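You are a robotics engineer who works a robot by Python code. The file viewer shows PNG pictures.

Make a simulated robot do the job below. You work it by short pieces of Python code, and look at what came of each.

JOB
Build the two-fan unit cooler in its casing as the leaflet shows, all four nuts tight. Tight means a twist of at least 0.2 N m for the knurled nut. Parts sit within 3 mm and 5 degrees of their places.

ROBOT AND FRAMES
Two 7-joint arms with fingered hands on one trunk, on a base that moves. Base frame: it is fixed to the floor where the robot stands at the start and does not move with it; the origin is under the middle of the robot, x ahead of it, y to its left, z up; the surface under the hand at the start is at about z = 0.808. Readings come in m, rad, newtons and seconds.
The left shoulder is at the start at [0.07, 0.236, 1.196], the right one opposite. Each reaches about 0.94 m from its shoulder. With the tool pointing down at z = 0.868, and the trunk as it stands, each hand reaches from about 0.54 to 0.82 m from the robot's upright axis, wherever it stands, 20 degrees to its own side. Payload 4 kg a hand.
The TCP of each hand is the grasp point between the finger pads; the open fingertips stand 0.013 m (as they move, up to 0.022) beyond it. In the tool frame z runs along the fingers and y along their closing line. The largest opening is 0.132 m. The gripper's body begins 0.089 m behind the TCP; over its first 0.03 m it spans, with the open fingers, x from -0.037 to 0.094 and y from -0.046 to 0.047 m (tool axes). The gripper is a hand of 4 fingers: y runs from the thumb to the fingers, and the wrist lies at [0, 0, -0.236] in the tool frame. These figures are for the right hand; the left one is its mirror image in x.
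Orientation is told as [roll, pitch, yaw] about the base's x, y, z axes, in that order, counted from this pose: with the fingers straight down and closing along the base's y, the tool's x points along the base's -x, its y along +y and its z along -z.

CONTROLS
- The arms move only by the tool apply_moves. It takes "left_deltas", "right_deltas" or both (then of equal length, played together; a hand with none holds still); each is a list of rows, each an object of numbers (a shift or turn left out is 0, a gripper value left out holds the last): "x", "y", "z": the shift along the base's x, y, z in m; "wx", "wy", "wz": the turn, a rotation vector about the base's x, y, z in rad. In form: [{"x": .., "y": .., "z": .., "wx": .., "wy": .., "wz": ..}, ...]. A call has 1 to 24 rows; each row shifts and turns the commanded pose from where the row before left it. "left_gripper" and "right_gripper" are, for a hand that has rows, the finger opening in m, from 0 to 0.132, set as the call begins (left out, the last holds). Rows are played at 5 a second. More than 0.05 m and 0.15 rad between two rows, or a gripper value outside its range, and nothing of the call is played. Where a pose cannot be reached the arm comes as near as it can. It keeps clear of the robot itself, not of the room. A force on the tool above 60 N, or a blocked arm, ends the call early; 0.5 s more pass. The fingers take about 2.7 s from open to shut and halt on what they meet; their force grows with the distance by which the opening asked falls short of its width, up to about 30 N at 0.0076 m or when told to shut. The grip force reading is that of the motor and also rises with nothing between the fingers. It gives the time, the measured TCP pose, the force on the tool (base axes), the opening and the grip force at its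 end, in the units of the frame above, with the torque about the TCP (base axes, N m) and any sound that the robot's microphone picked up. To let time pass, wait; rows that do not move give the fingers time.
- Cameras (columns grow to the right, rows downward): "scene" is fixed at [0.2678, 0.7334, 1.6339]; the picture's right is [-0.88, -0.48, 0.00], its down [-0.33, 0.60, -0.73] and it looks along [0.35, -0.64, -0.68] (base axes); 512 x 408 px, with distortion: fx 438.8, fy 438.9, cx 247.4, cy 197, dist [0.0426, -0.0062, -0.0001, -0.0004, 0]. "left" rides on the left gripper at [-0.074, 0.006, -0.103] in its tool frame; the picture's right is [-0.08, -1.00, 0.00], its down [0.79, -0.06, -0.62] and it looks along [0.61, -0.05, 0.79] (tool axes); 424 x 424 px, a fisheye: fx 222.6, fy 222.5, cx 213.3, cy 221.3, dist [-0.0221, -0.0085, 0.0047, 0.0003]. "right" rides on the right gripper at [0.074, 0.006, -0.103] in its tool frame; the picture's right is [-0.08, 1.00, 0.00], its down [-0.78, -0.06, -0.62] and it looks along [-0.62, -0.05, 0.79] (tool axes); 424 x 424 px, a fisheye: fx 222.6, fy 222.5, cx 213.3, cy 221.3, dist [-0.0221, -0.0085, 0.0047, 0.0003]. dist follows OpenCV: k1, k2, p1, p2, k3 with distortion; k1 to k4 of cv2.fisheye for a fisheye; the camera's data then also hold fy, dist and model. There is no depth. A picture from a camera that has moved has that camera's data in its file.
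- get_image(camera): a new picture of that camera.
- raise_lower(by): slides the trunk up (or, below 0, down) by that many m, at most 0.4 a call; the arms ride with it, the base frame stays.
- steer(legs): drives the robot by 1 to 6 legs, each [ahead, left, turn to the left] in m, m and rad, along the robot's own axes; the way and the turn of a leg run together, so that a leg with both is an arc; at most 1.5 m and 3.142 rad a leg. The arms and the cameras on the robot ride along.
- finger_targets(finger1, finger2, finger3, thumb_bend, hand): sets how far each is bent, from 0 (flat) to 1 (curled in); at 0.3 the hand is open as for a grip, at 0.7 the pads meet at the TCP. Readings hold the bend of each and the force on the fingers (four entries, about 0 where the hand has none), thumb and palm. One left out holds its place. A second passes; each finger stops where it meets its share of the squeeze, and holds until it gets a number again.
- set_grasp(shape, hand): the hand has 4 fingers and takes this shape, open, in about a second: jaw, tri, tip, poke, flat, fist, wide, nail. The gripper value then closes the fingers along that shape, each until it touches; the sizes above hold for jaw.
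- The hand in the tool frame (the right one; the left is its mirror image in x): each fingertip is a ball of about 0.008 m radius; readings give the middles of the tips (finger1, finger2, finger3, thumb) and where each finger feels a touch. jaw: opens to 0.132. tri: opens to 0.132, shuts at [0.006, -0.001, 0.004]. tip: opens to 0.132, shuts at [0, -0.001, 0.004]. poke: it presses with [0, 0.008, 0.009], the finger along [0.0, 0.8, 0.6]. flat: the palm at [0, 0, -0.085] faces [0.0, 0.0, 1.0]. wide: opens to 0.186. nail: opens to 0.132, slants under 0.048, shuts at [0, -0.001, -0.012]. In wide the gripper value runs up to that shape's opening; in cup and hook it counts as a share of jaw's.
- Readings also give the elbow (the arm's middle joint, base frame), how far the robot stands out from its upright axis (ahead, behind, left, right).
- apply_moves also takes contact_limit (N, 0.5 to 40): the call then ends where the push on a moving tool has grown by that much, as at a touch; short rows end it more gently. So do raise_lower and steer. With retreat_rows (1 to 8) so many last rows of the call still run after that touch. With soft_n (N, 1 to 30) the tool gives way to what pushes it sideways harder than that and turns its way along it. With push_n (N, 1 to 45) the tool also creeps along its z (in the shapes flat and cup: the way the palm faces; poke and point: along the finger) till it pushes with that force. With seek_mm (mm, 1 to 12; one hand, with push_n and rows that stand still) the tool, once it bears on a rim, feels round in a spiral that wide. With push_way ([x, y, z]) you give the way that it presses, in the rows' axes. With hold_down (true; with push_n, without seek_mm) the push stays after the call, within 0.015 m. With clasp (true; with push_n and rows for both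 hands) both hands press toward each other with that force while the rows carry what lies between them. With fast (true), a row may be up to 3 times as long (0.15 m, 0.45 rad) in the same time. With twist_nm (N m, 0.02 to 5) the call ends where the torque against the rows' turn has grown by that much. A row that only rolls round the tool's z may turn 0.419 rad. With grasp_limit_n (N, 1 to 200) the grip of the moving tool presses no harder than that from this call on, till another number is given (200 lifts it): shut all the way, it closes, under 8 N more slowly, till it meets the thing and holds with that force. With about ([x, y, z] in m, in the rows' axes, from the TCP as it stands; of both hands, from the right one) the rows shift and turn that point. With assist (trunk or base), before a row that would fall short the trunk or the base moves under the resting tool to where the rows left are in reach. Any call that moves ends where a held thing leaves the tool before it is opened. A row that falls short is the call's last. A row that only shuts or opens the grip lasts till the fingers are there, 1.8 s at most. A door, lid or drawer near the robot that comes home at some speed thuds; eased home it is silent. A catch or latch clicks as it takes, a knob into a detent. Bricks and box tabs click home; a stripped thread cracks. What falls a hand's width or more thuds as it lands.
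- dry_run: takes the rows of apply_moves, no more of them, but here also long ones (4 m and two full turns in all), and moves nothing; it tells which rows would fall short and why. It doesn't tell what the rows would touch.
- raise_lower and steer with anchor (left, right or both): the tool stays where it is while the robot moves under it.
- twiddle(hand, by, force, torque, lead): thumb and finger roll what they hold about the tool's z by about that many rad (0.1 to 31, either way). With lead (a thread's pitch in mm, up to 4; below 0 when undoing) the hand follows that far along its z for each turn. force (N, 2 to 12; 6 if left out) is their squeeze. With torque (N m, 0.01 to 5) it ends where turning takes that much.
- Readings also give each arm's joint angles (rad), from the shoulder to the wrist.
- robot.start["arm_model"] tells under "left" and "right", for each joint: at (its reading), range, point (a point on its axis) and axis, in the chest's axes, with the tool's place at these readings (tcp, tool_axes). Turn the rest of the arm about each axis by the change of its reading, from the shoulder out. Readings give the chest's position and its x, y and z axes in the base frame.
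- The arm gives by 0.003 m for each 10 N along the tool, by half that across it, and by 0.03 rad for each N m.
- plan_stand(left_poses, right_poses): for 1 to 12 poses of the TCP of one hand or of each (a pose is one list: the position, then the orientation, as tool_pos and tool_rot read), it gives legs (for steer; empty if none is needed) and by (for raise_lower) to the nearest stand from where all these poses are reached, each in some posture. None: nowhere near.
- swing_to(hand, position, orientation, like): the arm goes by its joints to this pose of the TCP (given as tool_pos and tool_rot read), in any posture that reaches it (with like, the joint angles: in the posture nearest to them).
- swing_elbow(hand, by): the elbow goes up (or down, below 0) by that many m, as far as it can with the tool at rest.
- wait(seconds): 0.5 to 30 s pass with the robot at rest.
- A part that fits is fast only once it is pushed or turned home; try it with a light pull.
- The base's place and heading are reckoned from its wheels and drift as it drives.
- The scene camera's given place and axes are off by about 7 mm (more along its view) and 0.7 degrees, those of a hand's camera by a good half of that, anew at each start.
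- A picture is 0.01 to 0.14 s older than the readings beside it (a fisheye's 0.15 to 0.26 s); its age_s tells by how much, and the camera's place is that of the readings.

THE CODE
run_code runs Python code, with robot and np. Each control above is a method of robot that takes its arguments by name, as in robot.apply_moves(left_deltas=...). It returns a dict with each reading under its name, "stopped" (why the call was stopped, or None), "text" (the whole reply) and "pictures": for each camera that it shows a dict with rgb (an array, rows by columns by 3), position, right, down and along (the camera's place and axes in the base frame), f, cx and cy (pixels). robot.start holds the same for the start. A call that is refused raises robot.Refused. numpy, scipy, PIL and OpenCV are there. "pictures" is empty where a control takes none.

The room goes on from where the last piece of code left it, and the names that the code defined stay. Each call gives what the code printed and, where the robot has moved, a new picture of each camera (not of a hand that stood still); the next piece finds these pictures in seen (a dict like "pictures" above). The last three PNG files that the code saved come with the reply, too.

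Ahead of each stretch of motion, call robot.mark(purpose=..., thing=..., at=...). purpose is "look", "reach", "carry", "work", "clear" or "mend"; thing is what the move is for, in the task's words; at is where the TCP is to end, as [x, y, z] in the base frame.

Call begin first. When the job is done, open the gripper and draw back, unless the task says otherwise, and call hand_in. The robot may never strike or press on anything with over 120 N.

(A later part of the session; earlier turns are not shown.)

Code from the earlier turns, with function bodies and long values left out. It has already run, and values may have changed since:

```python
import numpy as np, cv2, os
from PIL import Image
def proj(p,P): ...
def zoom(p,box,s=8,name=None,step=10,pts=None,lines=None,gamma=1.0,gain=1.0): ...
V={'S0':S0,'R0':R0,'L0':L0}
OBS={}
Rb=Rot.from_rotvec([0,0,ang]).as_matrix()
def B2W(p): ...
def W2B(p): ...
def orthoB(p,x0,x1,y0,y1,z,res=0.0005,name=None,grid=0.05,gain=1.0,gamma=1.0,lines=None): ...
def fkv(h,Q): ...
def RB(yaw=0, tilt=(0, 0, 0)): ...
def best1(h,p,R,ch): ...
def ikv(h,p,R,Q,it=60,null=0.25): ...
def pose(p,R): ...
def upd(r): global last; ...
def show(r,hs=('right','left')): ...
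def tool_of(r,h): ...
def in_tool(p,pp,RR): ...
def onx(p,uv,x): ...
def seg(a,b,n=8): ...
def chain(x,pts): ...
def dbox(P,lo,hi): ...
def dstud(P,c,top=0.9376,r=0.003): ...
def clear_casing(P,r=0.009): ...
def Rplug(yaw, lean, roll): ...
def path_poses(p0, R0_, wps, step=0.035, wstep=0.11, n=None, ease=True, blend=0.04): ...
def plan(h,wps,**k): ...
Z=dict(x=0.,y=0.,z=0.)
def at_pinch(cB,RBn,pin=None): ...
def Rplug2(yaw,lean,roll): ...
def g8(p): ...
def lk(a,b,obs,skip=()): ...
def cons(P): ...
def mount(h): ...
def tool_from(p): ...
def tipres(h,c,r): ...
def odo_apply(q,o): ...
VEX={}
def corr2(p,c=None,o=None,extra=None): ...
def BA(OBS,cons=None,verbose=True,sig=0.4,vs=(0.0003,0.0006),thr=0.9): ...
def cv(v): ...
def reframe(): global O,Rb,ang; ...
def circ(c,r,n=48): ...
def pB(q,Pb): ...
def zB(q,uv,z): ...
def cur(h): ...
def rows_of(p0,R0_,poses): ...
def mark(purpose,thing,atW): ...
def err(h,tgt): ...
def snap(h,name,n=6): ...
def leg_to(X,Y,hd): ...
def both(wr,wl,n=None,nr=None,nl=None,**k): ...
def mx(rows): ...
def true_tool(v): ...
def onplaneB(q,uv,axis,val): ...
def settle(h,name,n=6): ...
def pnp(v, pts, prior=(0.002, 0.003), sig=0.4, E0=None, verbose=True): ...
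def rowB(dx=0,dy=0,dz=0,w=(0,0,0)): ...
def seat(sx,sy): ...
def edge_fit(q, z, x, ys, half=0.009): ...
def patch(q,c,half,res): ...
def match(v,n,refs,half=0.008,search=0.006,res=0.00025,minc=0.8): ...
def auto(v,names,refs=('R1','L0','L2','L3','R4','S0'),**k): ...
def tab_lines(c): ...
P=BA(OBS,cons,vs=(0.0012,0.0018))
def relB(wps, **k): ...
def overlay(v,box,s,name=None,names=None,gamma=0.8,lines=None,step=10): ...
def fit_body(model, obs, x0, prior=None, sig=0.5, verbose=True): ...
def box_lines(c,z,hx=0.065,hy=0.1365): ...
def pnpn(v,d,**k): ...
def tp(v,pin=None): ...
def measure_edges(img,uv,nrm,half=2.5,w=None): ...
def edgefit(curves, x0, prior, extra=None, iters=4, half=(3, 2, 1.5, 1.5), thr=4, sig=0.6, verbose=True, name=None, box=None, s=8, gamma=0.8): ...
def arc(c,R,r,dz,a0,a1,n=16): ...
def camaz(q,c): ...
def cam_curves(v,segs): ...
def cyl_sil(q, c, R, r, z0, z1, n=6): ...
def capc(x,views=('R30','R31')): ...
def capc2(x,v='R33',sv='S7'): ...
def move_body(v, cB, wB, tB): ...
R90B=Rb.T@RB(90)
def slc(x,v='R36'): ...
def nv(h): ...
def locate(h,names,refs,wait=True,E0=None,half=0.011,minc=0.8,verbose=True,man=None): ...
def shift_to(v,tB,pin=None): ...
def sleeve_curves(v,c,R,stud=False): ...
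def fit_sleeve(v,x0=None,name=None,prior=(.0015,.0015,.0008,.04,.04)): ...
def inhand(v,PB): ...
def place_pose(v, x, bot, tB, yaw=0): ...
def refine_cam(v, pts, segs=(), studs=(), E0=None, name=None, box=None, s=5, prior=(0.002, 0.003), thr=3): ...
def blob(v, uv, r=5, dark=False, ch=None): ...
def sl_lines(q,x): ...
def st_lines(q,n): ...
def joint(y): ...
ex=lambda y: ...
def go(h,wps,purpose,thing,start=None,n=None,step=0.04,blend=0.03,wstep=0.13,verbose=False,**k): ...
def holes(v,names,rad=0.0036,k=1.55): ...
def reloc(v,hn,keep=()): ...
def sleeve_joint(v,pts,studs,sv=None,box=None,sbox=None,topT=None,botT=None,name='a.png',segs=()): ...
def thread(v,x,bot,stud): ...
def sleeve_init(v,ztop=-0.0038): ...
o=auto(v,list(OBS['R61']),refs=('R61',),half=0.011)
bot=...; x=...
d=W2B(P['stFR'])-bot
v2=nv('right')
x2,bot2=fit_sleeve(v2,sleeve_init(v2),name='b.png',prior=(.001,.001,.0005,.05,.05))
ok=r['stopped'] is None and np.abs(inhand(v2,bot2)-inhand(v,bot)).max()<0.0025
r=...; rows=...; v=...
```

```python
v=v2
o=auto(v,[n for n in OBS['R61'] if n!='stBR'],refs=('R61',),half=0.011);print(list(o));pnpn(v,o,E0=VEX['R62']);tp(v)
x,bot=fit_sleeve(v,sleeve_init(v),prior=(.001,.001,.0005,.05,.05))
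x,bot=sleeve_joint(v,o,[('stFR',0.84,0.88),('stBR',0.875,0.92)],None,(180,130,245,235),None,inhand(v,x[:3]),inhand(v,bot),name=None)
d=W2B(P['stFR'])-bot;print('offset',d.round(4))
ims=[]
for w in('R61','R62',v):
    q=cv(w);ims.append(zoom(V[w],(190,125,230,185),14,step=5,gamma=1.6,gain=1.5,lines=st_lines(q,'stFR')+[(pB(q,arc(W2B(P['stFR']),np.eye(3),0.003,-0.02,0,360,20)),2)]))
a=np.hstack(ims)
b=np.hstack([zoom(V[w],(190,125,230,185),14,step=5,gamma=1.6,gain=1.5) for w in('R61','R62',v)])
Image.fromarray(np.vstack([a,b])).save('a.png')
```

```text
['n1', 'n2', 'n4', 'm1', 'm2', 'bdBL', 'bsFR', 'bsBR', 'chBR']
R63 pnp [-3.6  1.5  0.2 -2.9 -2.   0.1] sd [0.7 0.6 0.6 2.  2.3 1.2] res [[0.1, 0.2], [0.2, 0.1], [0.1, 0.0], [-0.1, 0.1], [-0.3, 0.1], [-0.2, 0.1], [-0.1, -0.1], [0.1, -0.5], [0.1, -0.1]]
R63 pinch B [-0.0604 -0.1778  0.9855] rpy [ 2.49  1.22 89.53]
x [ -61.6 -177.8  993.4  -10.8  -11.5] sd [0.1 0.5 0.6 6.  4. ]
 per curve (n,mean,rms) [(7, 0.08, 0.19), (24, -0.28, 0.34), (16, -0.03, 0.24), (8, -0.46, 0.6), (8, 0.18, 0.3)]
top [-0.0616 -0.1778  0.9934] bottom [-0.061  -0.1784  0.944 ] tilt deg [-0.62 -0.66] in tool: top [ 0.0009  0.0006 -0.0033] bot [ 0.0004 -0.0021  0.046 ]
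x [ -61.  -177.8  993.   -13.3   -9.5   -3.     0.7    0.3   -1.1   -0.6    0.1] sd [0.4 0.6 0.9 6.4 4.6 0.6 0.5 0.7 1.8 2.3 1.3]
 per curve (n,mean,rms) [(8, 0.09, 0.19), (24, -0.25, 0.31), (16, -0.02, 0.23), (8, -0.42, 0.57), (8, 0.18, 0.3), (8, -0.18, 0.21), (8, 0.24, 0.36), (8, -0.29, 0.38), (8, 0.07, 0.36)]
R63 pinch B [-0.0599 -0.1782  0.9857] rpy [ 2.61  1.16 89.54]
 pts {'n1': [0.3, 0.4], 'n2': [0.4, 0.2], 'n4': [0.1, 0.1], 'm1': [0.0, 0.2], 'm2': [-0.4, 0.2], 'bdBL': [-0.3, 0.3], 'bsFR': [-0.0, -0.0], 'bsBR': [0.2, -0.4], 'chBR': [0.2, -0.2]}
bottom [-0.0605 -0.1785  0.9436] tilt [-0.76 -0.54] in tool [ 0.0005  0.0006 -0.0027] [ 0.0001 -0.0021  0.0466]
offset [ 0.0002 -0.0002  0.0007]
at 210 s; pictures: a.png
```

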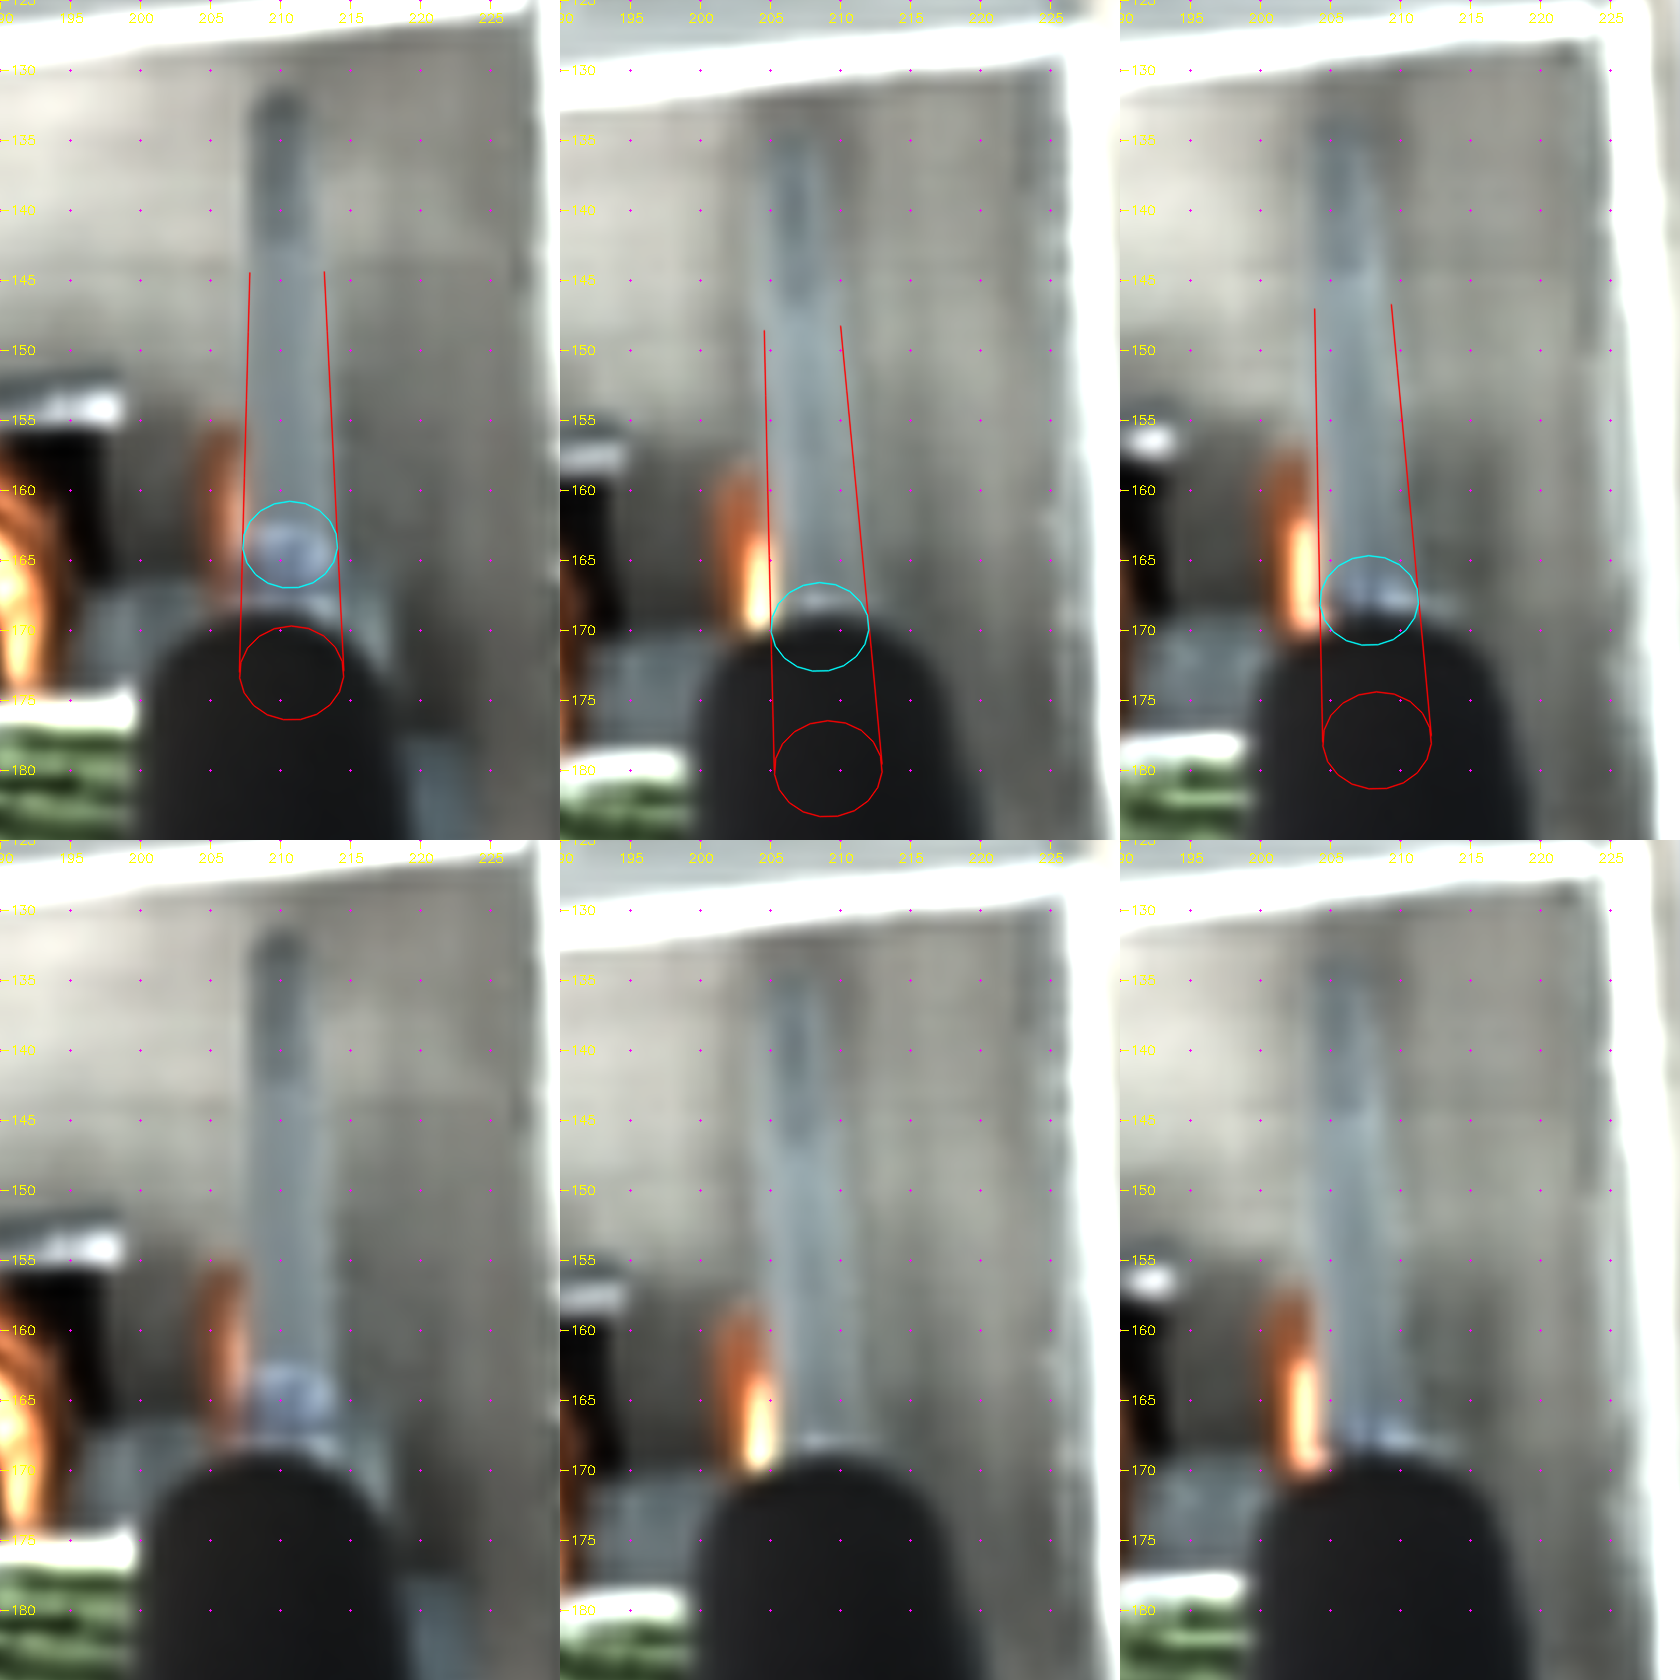

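```python
r=upd(robot.apply_moves(right_deltas=[Z]*2,push_n=4,seek_mm=2.5,push_way=[0,0,-1]));show(r,('right',))
v2=nv('right');snap('right',v2);VEX[v2]=VEX[v].copy()
x2,bot2=fit_sleeve(v2,sleeve_init(v2),name='b.png',prior=(.001,.001,.0005,.05,.05))
zoom(V[v2],(140,130,300,330),6,'a.png',gamma=0.7)
```

```text
t 222.3 stopped: None
  right B [-0.0576 -0.1765  0.9192] rpyB [ 2.54  1.14 89.52] F [1.3, -0.7, 0.0] T [0.03, 0.01, -0.05] open 0.0128 gf 9.6
     q [1.883, 0.822, -2.14, 2.335, -1.203, -0.031, -0.017] bend [0.26, 0.68, 0.27, 0.67] ff [0.0, 8.5, 0.0, 0.0, 9.5, 0.0]
  | left_mean force: [-0.06, 0.01, -0.05] | right_mean force: [0.54, 0.09, 0.05] | right_touch: [-, [0.0007, 0.0066, 0.0039], -, [-0.0001, -0.0065, 0.0031]] | right joints allow a turn about the tool's z of: [2.967, -2.967]
x [ -65.5 -186.8  922.9  -72.2   15. ] sd [0.1 0.4 0.6 7.5 4.9]
 per curve (n,mean,rms) [(7, -0.21, 0.78), (21, -0.12, 0.73), (12, 0.04, 0.67), (3, -0.29, 0.29), (8, 0.1, 0.69)]
top [-0.0655 -0.1868  0.9229] bottom [-0.0662 -0.1904  0.8737] tilt deg [-4.13  0.86] in tool: top [ 0.0098  0.0049 -0.0031] bot [0.0124 0.0035 0.0462]
at 222 s; pictures: scene, right, b.png, a.png
```

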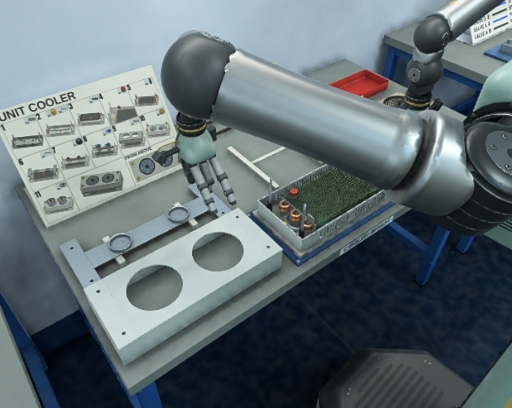

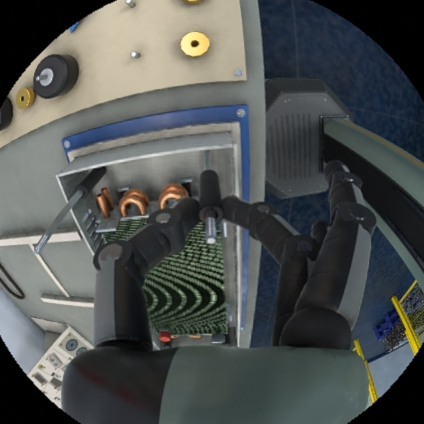

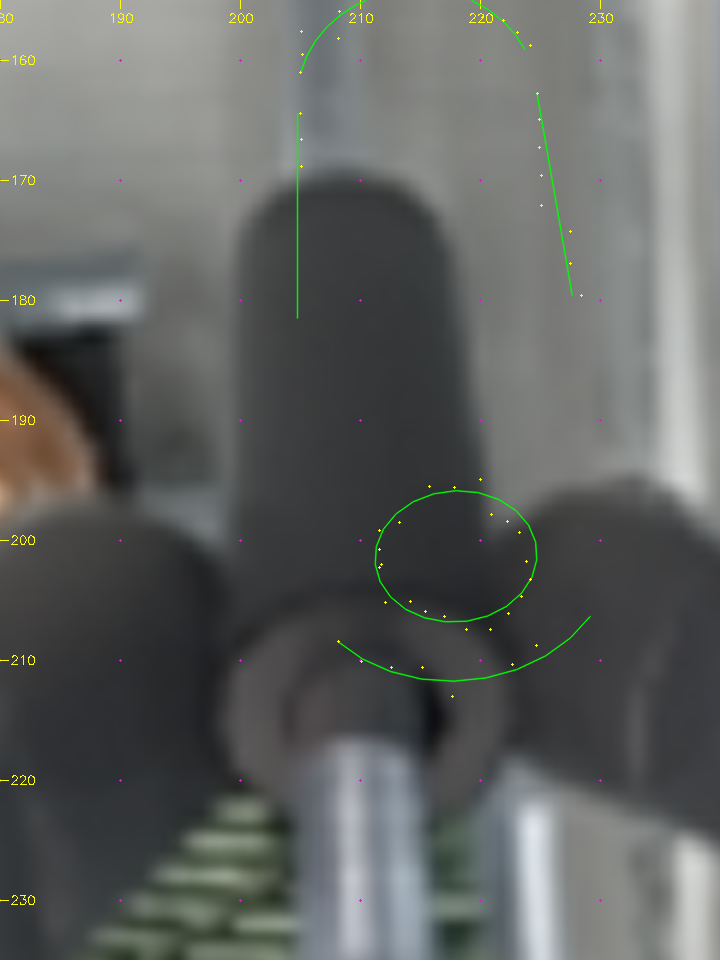

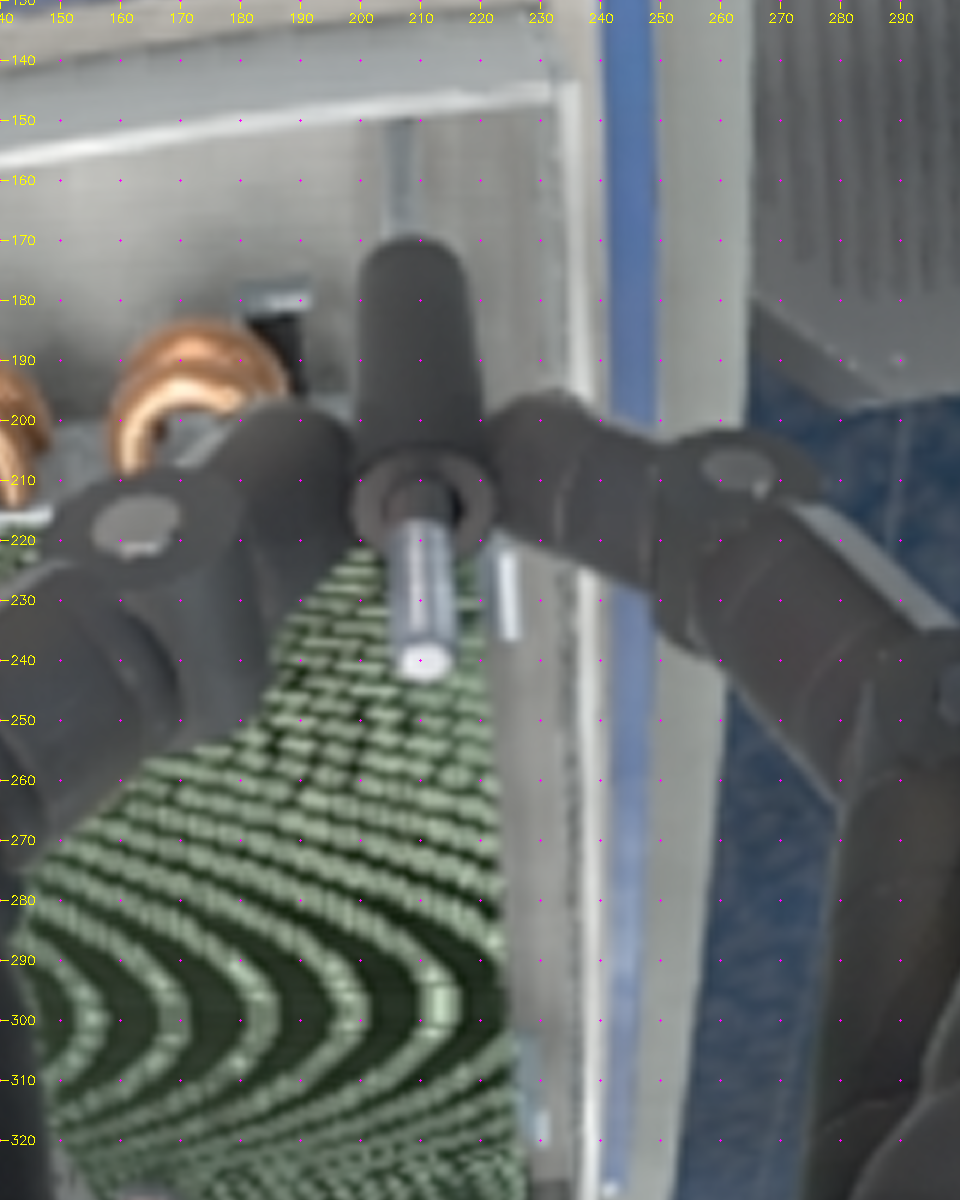

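```python
rows=[rowB(0,0,-0.008),rowB(0,0,-0.012),rowB(0,0,-0.012),rowB(0,0,-0.007),rowB(0,0,-0.0025)]
r=upd(robot.apply_moves(right_deltas=rows));show(r,('right',))
p,R=cur('right');mark('clear','sleeve 4',p+[0,0,0.02])
r=upd(robot.apply_moves(right_deltas=[Z,Z],right_gripper=0.028));show(r,('right',))
v=nv('right');snap('right',v);zoom(V[v],(140,130,300,330),4,'b.png',gamma=0.7)
a=orthoB(cv('L13'),0.09,0.30,0.23,0.58,0.8192,res=0.0003,grid=0.02)
Image.fromarray(a).save('a.png')
Image.fromarray(np.hstack([zoom(V['R33'],(0,190,110,340),7,gamma=0.9),zoom(V['R40'],(80,170,190,320),7,gamma=0.9)])).save('c.png')
```

```text
t 223.5 stopped: None
  right B [-0.0565 -0.1773  0.8767] rpyB [ 2.65  1.19 89.61] F [-0.1, 1.0, -0.4] T [-0.01, -0.02, 0.03] open 0.0128 gf 9.7
     q [1.777, 0.798, -2.173, 2.267, -1.148, -0.126, -0.068] bend [0.26, 0.68, 0.27, 0.67] ff [0.1, 9.1, 0.0, 0.0, 8.6, 0.0]
  | right_touch: [-, [0.002, 0.0072, 0.0035], -, [0.0005, -0.0074, 0.003]] | right joints allow a turn about the tool's z of: [3.142, -2.967]
t 225.0 stopped: None
  right B [-0.0568 -0.1774  0.8771] rpyB [ 2.63  1.19 89.6 ] F [-0.2, 0.0, 0.5] T [0.01, 0.03, -0.01] open 0.0282 gf 0.1
     q [1.777, 0.798, -2.173, 2.269, -1.15, -0.127, -0.066] bend [0.03, 0.62, 0.03, 0.61] ff [0.0, 0.0, 0.0, 0.1, 0.0, 0.0]
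  | left_mean force: [-0.11, -0.04, 0.05] | right_mean force: [0.29, -0.16, -0.02] | right joints allow a turn about the tool's z of: [3.142, -2.967]
at 225 s; pictures: scene, right, b.png, a.png, c.png
```

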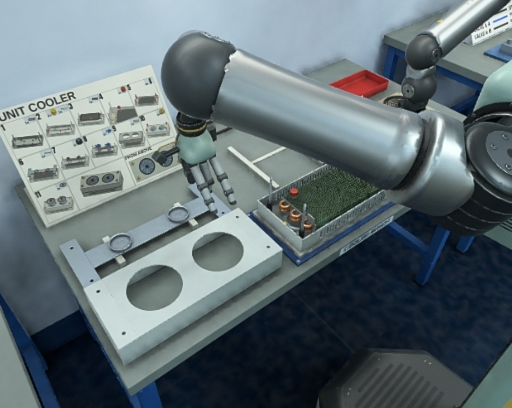

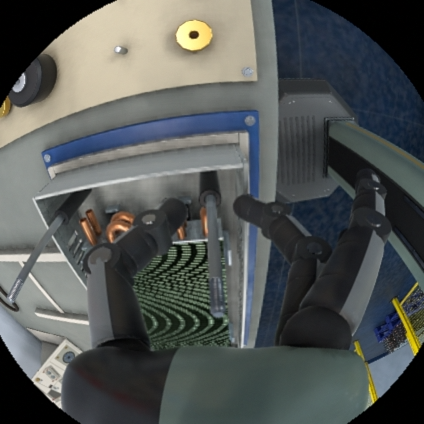

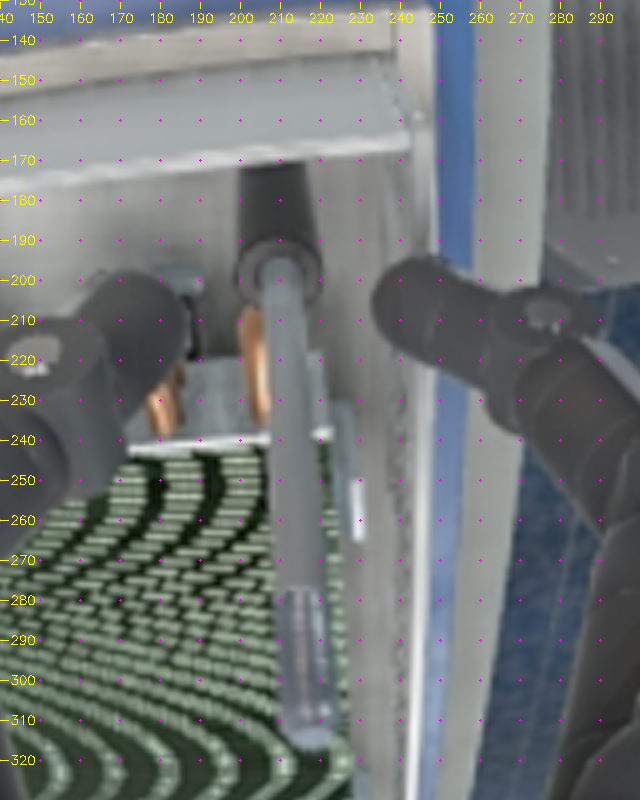

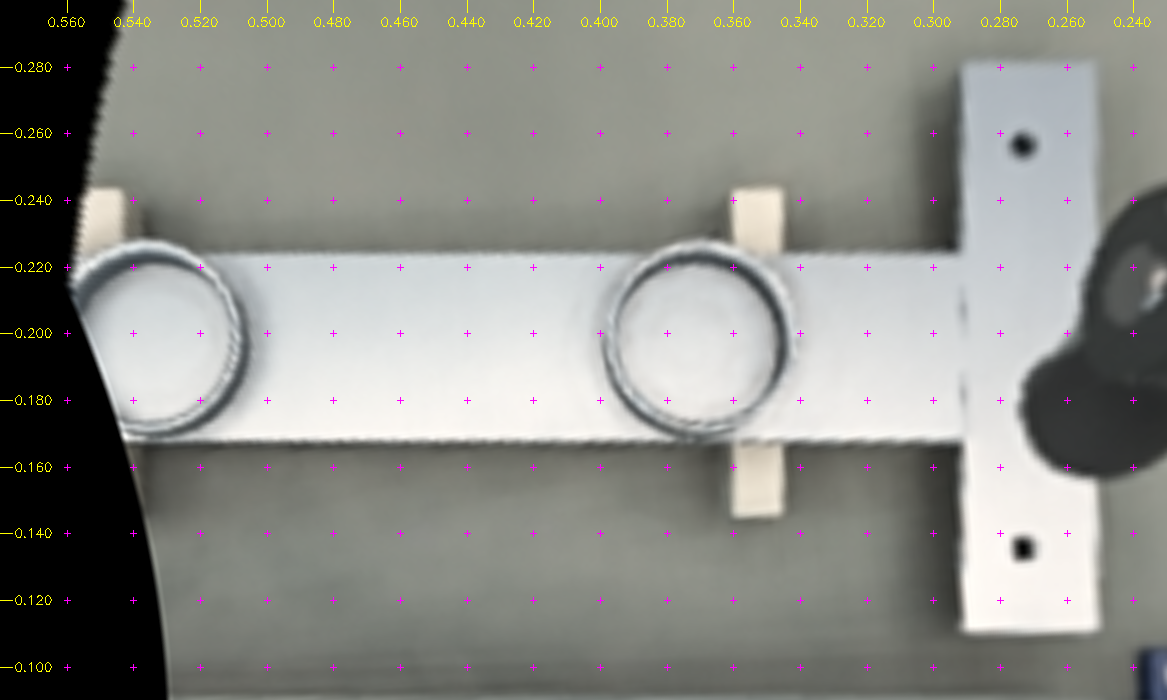

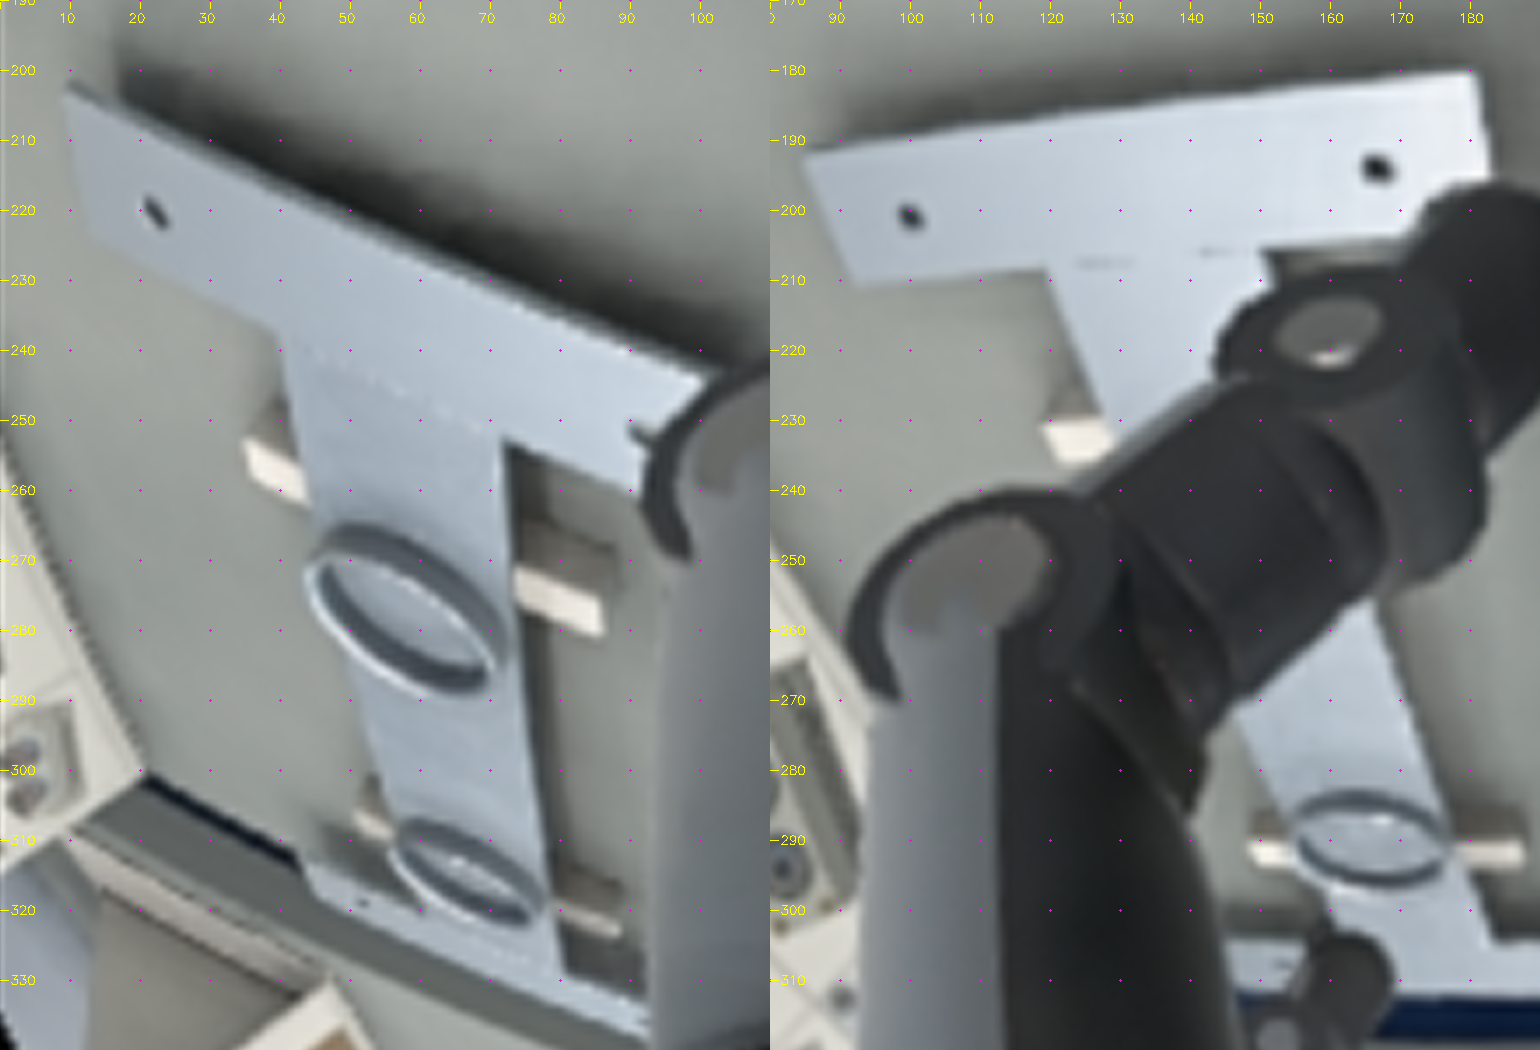

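```python
JT=np.array([0.0,-0.001,0.0045])
brB=np.array([0.196,0.4516,0.8177])
hvL=at_pinch([brB[0],brB[1],0.85],R90B,JT)
mark('reach','bracket',hvL[0])
r=upd(robot.set_grasp(shape='jaw',hand='left'));show(r,('left',))
pr,Rr=cur('right');pl,Rl=cur('left')
obsR=(B2W(np.array([0.015,-0.275,0.995])),RB(90))
wr=[(pr+Rb@np.array([0,-0.015,0.025]),Rr),(pr+Rb@np.array([0.002,-0.05,0.06]),Rr),obsR]
wl=[(B2W(np.array([0.185,0.44,0.91])),RB(90)),hvL]
a,b=both(wr,wl,n=9,blend=0.02);print(mx(a),mx(b))
d=robot.dry_run(right_deltas=a,left_deltas=b)['text'];print(d)
if d.startswith('every row'):
    r=upd(robot.apply_moves(right_deltas=a,left_deltas=b,left_gripper=0.076,right_gripper=0.07));show(r)
    v=locate('left',['bhFR','bhBR','chBR','chFR','bsBL','ccBR'],('L15','R40','R47','L0','L2'),E0=VEX['L13'])
    overlay(v,(0,0,424,424),3.5,'a.png',step=20,names=[n for n in P if n[:2] in('bs','st','wB','wF','ch','cc','bh','pl','ca')])
    vr=nv('right');snap('right',vr);VEX[vr]=VEX['R54'].copy()
    overlay(vr,(0,0,424,424),3.5,'b.png',step=20,names=[n for n in P if n[:2] in('bs','st','wB','wF','bd','pl','ca','n1','n2','n3','n4','m1','m2','ch','bh')])
```

```text
t 225.9 stopped: None
  left B [0.1113 0.351  0.9732] rpyB [ 0.08 -0.13 90.19] F [0.5, 0.6, -0.1] T [0.01, 0.02, 0.02] open 0.1322 gf 0.0
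     q [1.972, 0.639, -2.22, 1.541, -1.18, 0.326, -0.812] bend [0.29, 0.3, 0.29, 0.32] ff [0.1, 0.0, 0.0, 0.0, 0.0, 0.1]
(9, np.float64(0.0231), np.float64(0.011)) (9, np.float64(0.0241), np.float64(0.001))
every row is in reach
left fingertips at the last pose, as now bent (base frame): [[0.788, 0.238, 0.85], [0.78, 0.216, 0.849], [0.769, 0.196, 0.85], [0.912, 0.156, 0.85]]
right fingertips at the last pose, as now bent (base frame): [[0.279, -0.38, 1.008], [0.362, -0.392, 0.99], [0.298, -0.338, 1.008], [0.404, -0.41, 0.992]]
t 228.7 stopped: None
  right B [ 0.0126 -0.2741  0.9944] rpyB [ 0.54  0.   90.17] F [-0.9, 0.9, 0.1] T [0.01, -0.01, 0.03] open 0.069 gf 0.0
     q [2.119, 1.096, -2.149, 2.171, -1.37, 0.157, -0.449] bend [0.02, 0.49, 0.02, 0.49] ff [0.0, 0.0, 0.0, 0.0, 0.0, 0.0]
  left B [0.1957 0.4521 0.8568] rpyB [ 0.11 -0.16 90.12] F [0.3, 0.2, 0.1] T [-0.04, 0.03, -0.03] open 0.0761 gf 0.0
     q [1.557, 0.401, -2.248, 0.653, -1.101, 0.513, -1.295] bend [0.47, 0.47, 0.47, 0.48] ff [0.1, 0.0, 0.0, 0.0, 0.1, 0.1]
  | left joints allow a turn about the tool's z of: [1.92, -4.712] | right joints allow a turn about the tool's z of: [3.316, -2.443]
few points {'bhFR': (np.float64(153.19002103817488), np.float64(304.6434497878386)), 'bhBR': (np.float64(244.2078591166365), np.float64(309.8726783172192))}
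at 229 s; pictures: scene, right, left, a.png, b.png
```

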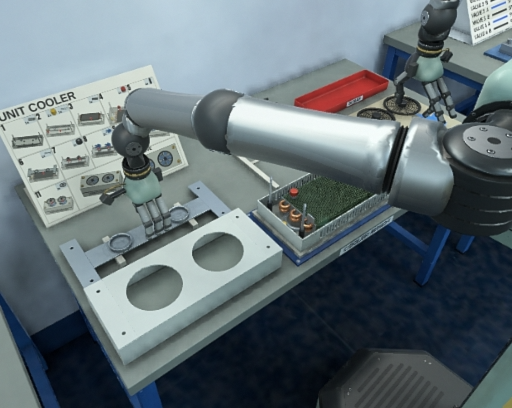

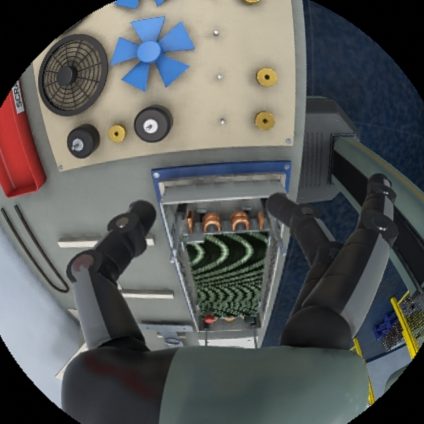

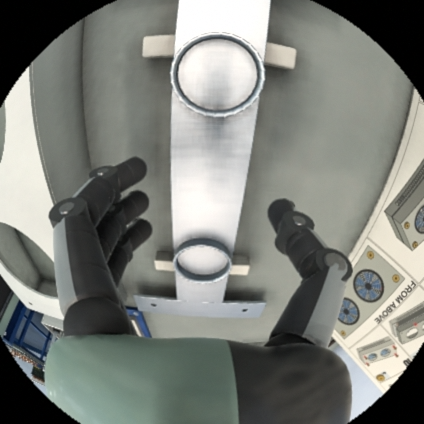

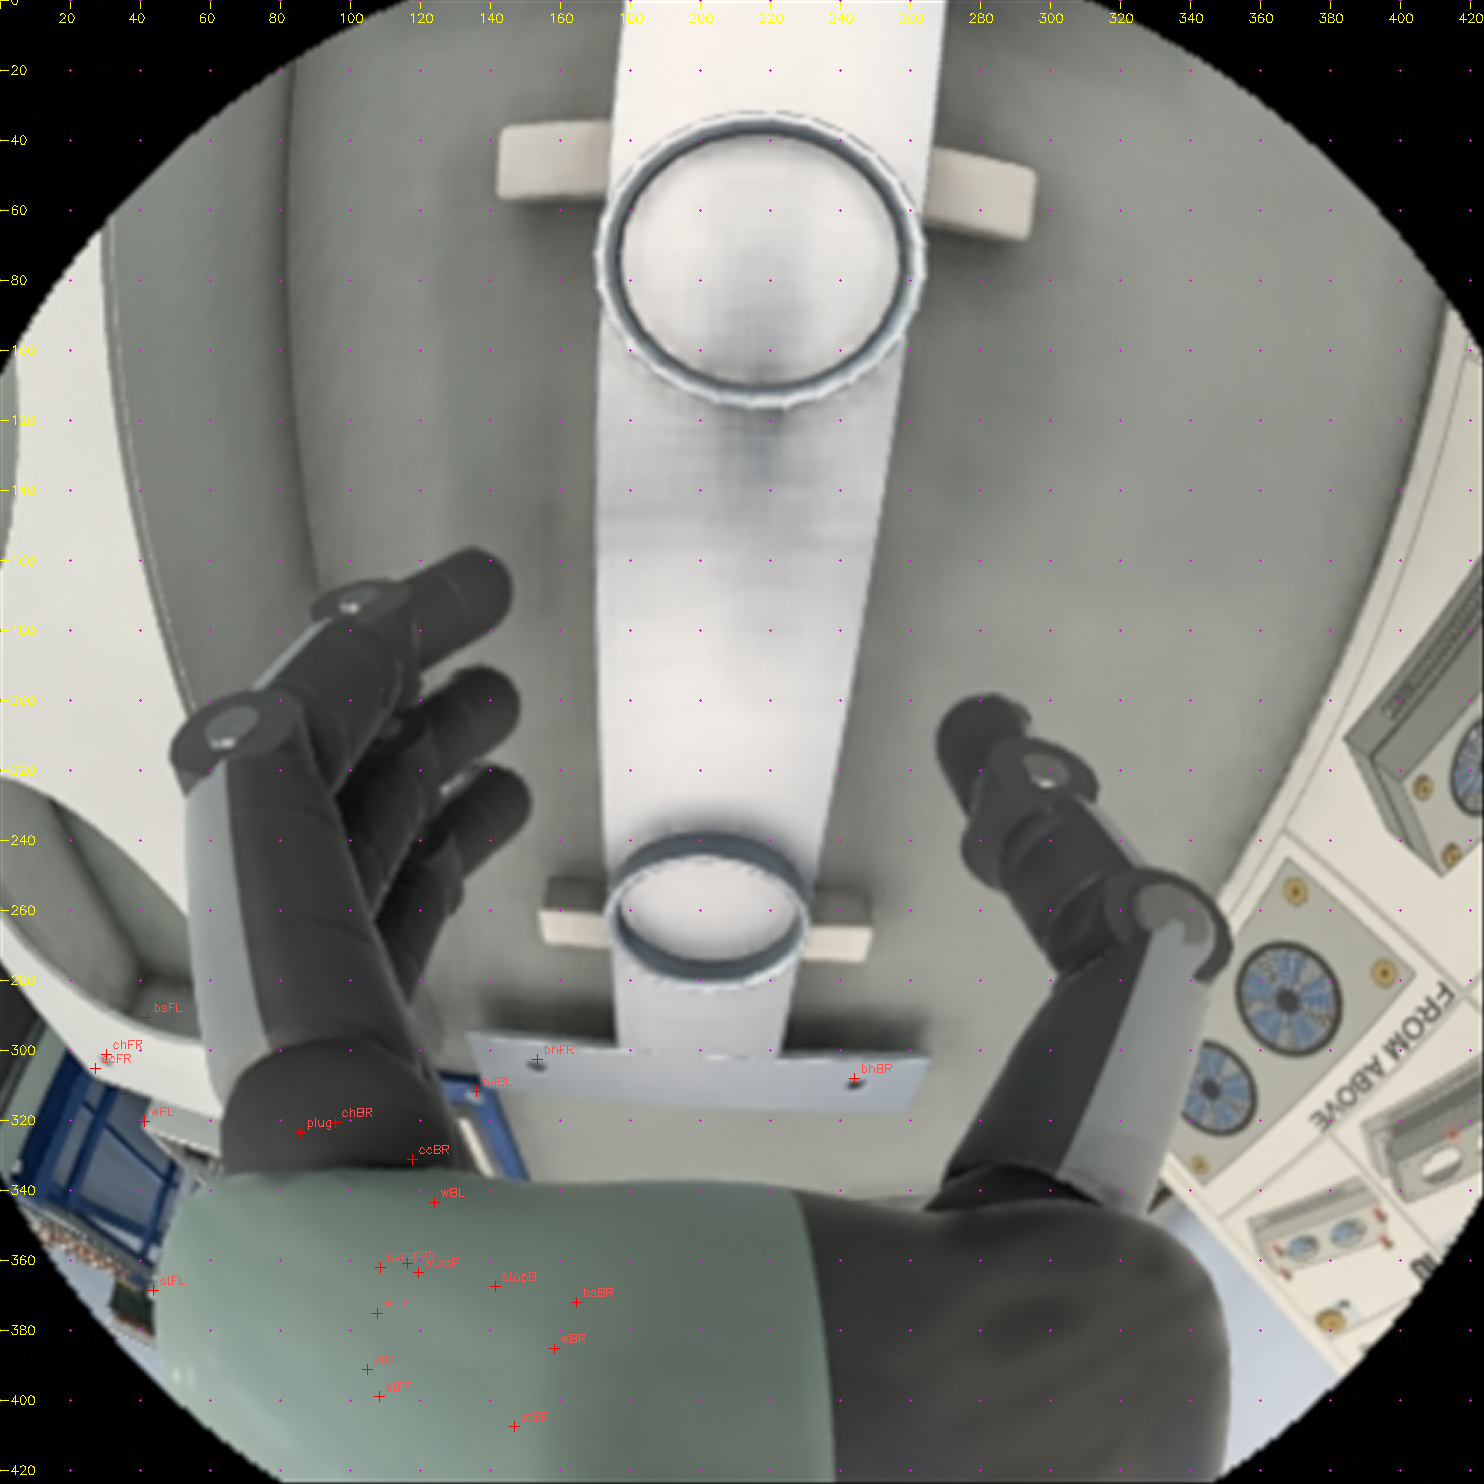

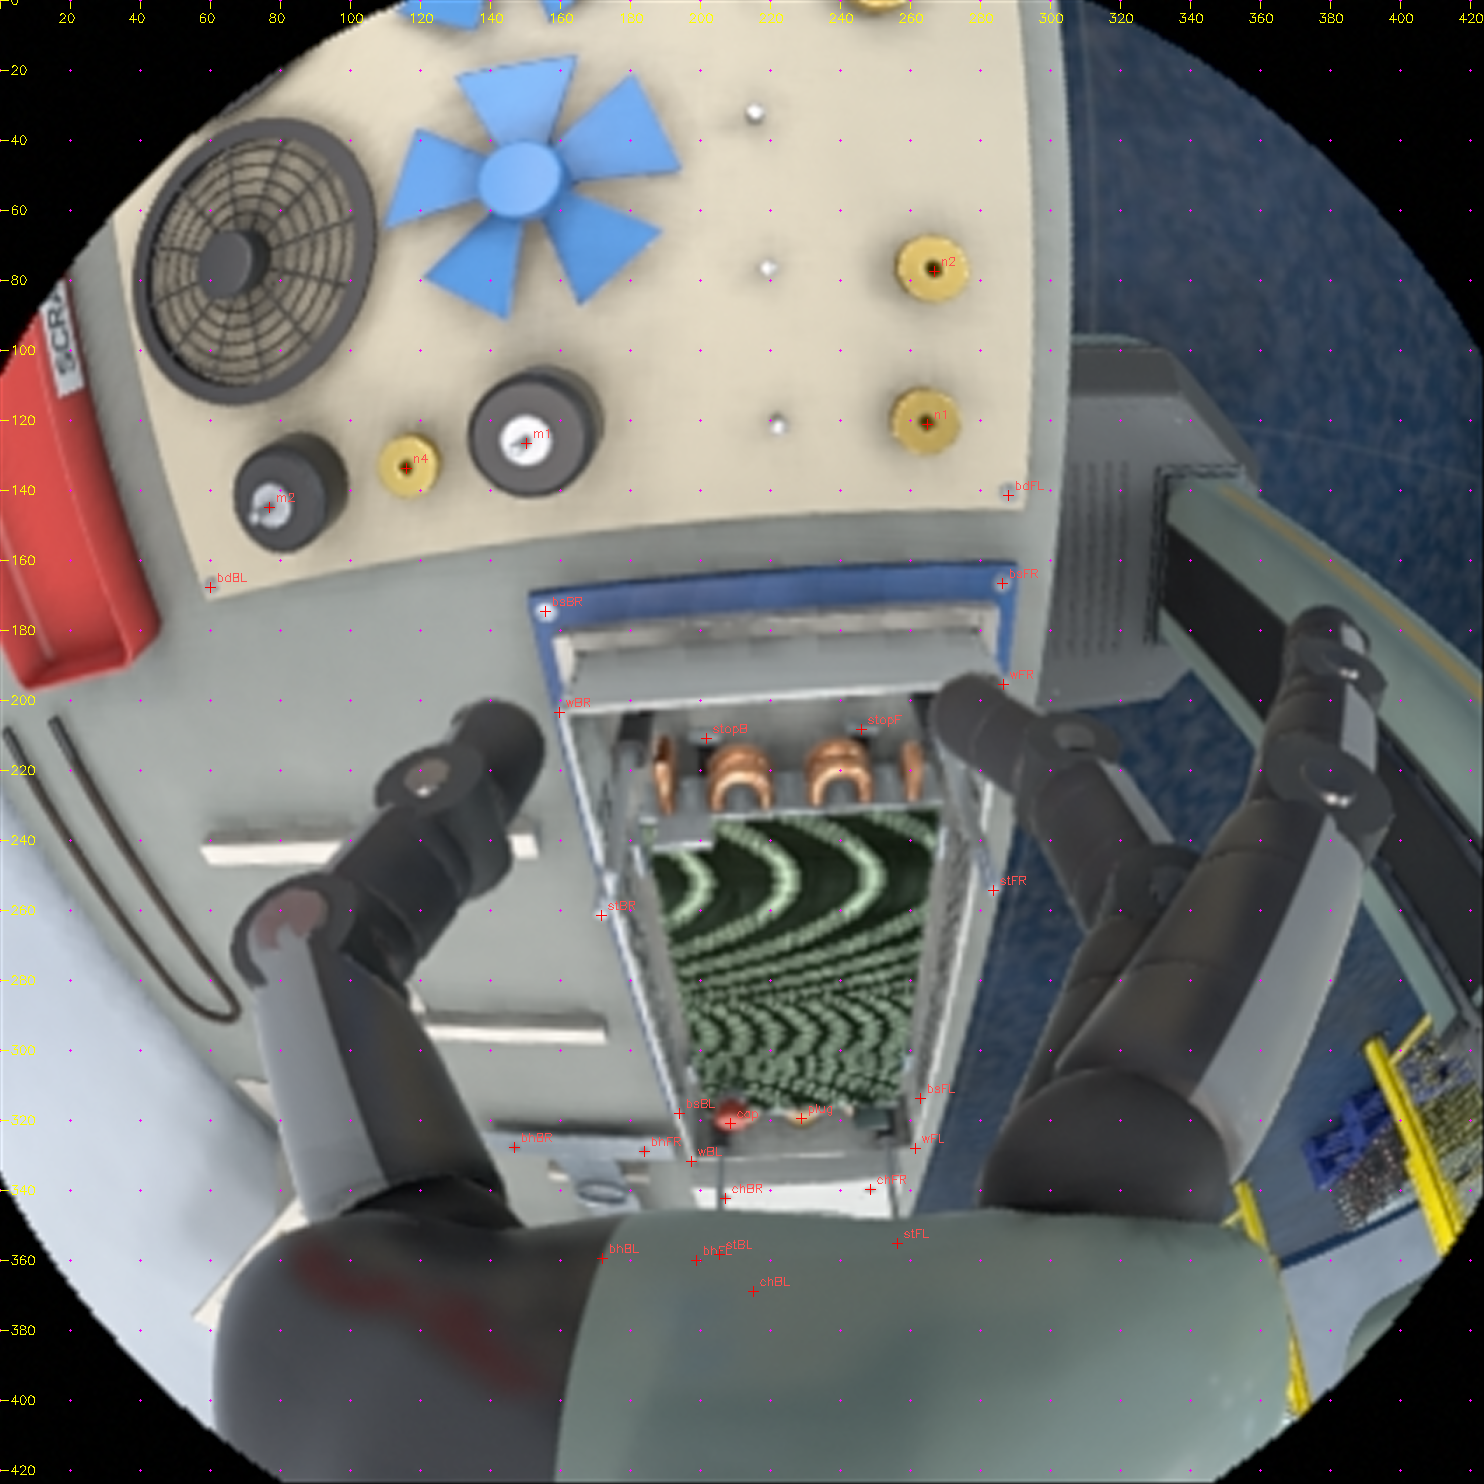

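```python
vl=v;print(vl,vr)
o=dict(bhFR=blob(vl,(153.4,304.3),4,True),bhBR=blob(vl,(244.3,309.6),4,True),chFR=blob(vl,(30.2,302.7),3.5,True),bsBL=(135.3,313.7));print(o)
pnpn(vl,o,E0=VEX['L13'])
BC=np.array([0.1957,0.45145,0.8192])
def br_curves(v,c,R,par,parts,q=None):
    q=cv(v) if q is None else q;hw,ry,Ro,hr,Ri=par[:5];out=[];T_=lambda a:c+np.asarray(a,float)@R.T
    for k in parts:
        if k[0]=='spine':
            for s_ in(1,-1): out.append((v,pB(q,T_(seg([s_*hw,k[1],0],[s_*hw,k[2],0],10)))))
        if k[0]=='ringtop': out.append((v,pB(q,arc(T_([0,k[1]*ry,0]),R,Ro,hr,k[2],k[3],20)),([1/3]*3,0)))
        if k[0]=='ringbot': out.append((v,pB(q,arc(T_([0,k[1]*ry,0]),R,Ri,0,k[2],k[3],20)),([1/3]*3,0)))
        if k[0]=='ringfoot': out.append((v,pB(q,arc(T_([0,k[1]*ry,0]),R,Ro,0,k[2],k[3],12))))
        if k[0]=='edge': out.append((v,pB(q,T_(seg(k[1],k[2],8)))))
    return out
par0=np.array([0.028,0.081,0.028,0.007,0.0245])
X=np.array([P[n] for n in o]);uv=np.array([o[n] for n in o]);pr=np.array([.002]*3+[.003]*3)
def cf(y):
    VEX[vl]=y[:6];I=np.eye(3);par=y[6:11]
    return (br_curves(vl,BC,I,par,[('spine',-0.045,0.045),('spine',-0.155,-0.125),('ringbot',1,0,360),('ringbot',-1,-160,-20),('ringfoot',-1,30,150),('ringtop',-1,-150,-30),('ringtop',1,-20,20),('ringtop',1,160,200)])
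      +br_curves('L13',BC,I,par,[('spine',-0.045,0.045),('ringbot',-1,-60,60),('ringbot',1,-80,-10),('ringtop',-1,-25,25)]))
y=edgefit(cf,np.r_[VEX[vl],par0],np.r_[pr*2,.001,.002,.001,.002,.001],extra=lambda y:np.concatenate([((proj(corr2(V[vl],extra=y[:6]),X)-uv)/0.4).ravel(),(y[:6]-VEX['L13'])/pr]),name='a.png',box={vl:(160,20,280,320),'L13':(240,0,330,200)},s=5,half=(4,3,2,1.5,1.5),iters=5)
VEX[vl]=y[:6];par=y[6:11];tp(vl,JT)
```

```text
L16 R66
{'bhFR': (np.float64(153.19), np.float64(304.63)), 'bhBR': (np.float64(244.26), np.float64(309.85)), 'chFR': (np.float64(30.1), np.float64(303.16)), 'bsBL': (135.3, 313.7)}
L16 pnp [ 1.1 -0.1 -1.1  2.9 -1.4  0.3] sd [0.8 1.  0.9 2.7 2.4 2.5] res [[0.0, -0.0], [-0.2, 0.1], [-0.2, -0.0], [0.4, -0.3]]
x [ 0.7 -0.  -2.4  0.5  0.4  0.9 27.8 80.1 27.9  5.4 24.5] sd [0.3 0.4 0.5 2.  1.9 0.6 0.1 0.2 0.1 0.4 0.1]
 per curve (n,mean,rms) [(10, -0.26, 0.29), (10, 0.22, 0.3), (10, 0.2, 0.24), (10, -0.15, 0.19), (20, -0.2, 0.24), (20, -0.18, 0.23), (12, -0.31, 0.42), (20, 0.01, 0.62), (20, 0.19, 0.33), (20, 0.17, 0.26), (10, 0.4, 0.4), (10, -0.04, 0.1), (20, 0.38, 0.41), (16, 0.47, 0.72), (18, -0.93, 0.94)]
L16 pinch B [0.1975 0.4526 0.85  ] rpy [ 0.13 -0.17 90.2 ]
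at 229 s; pictures: a.png
```

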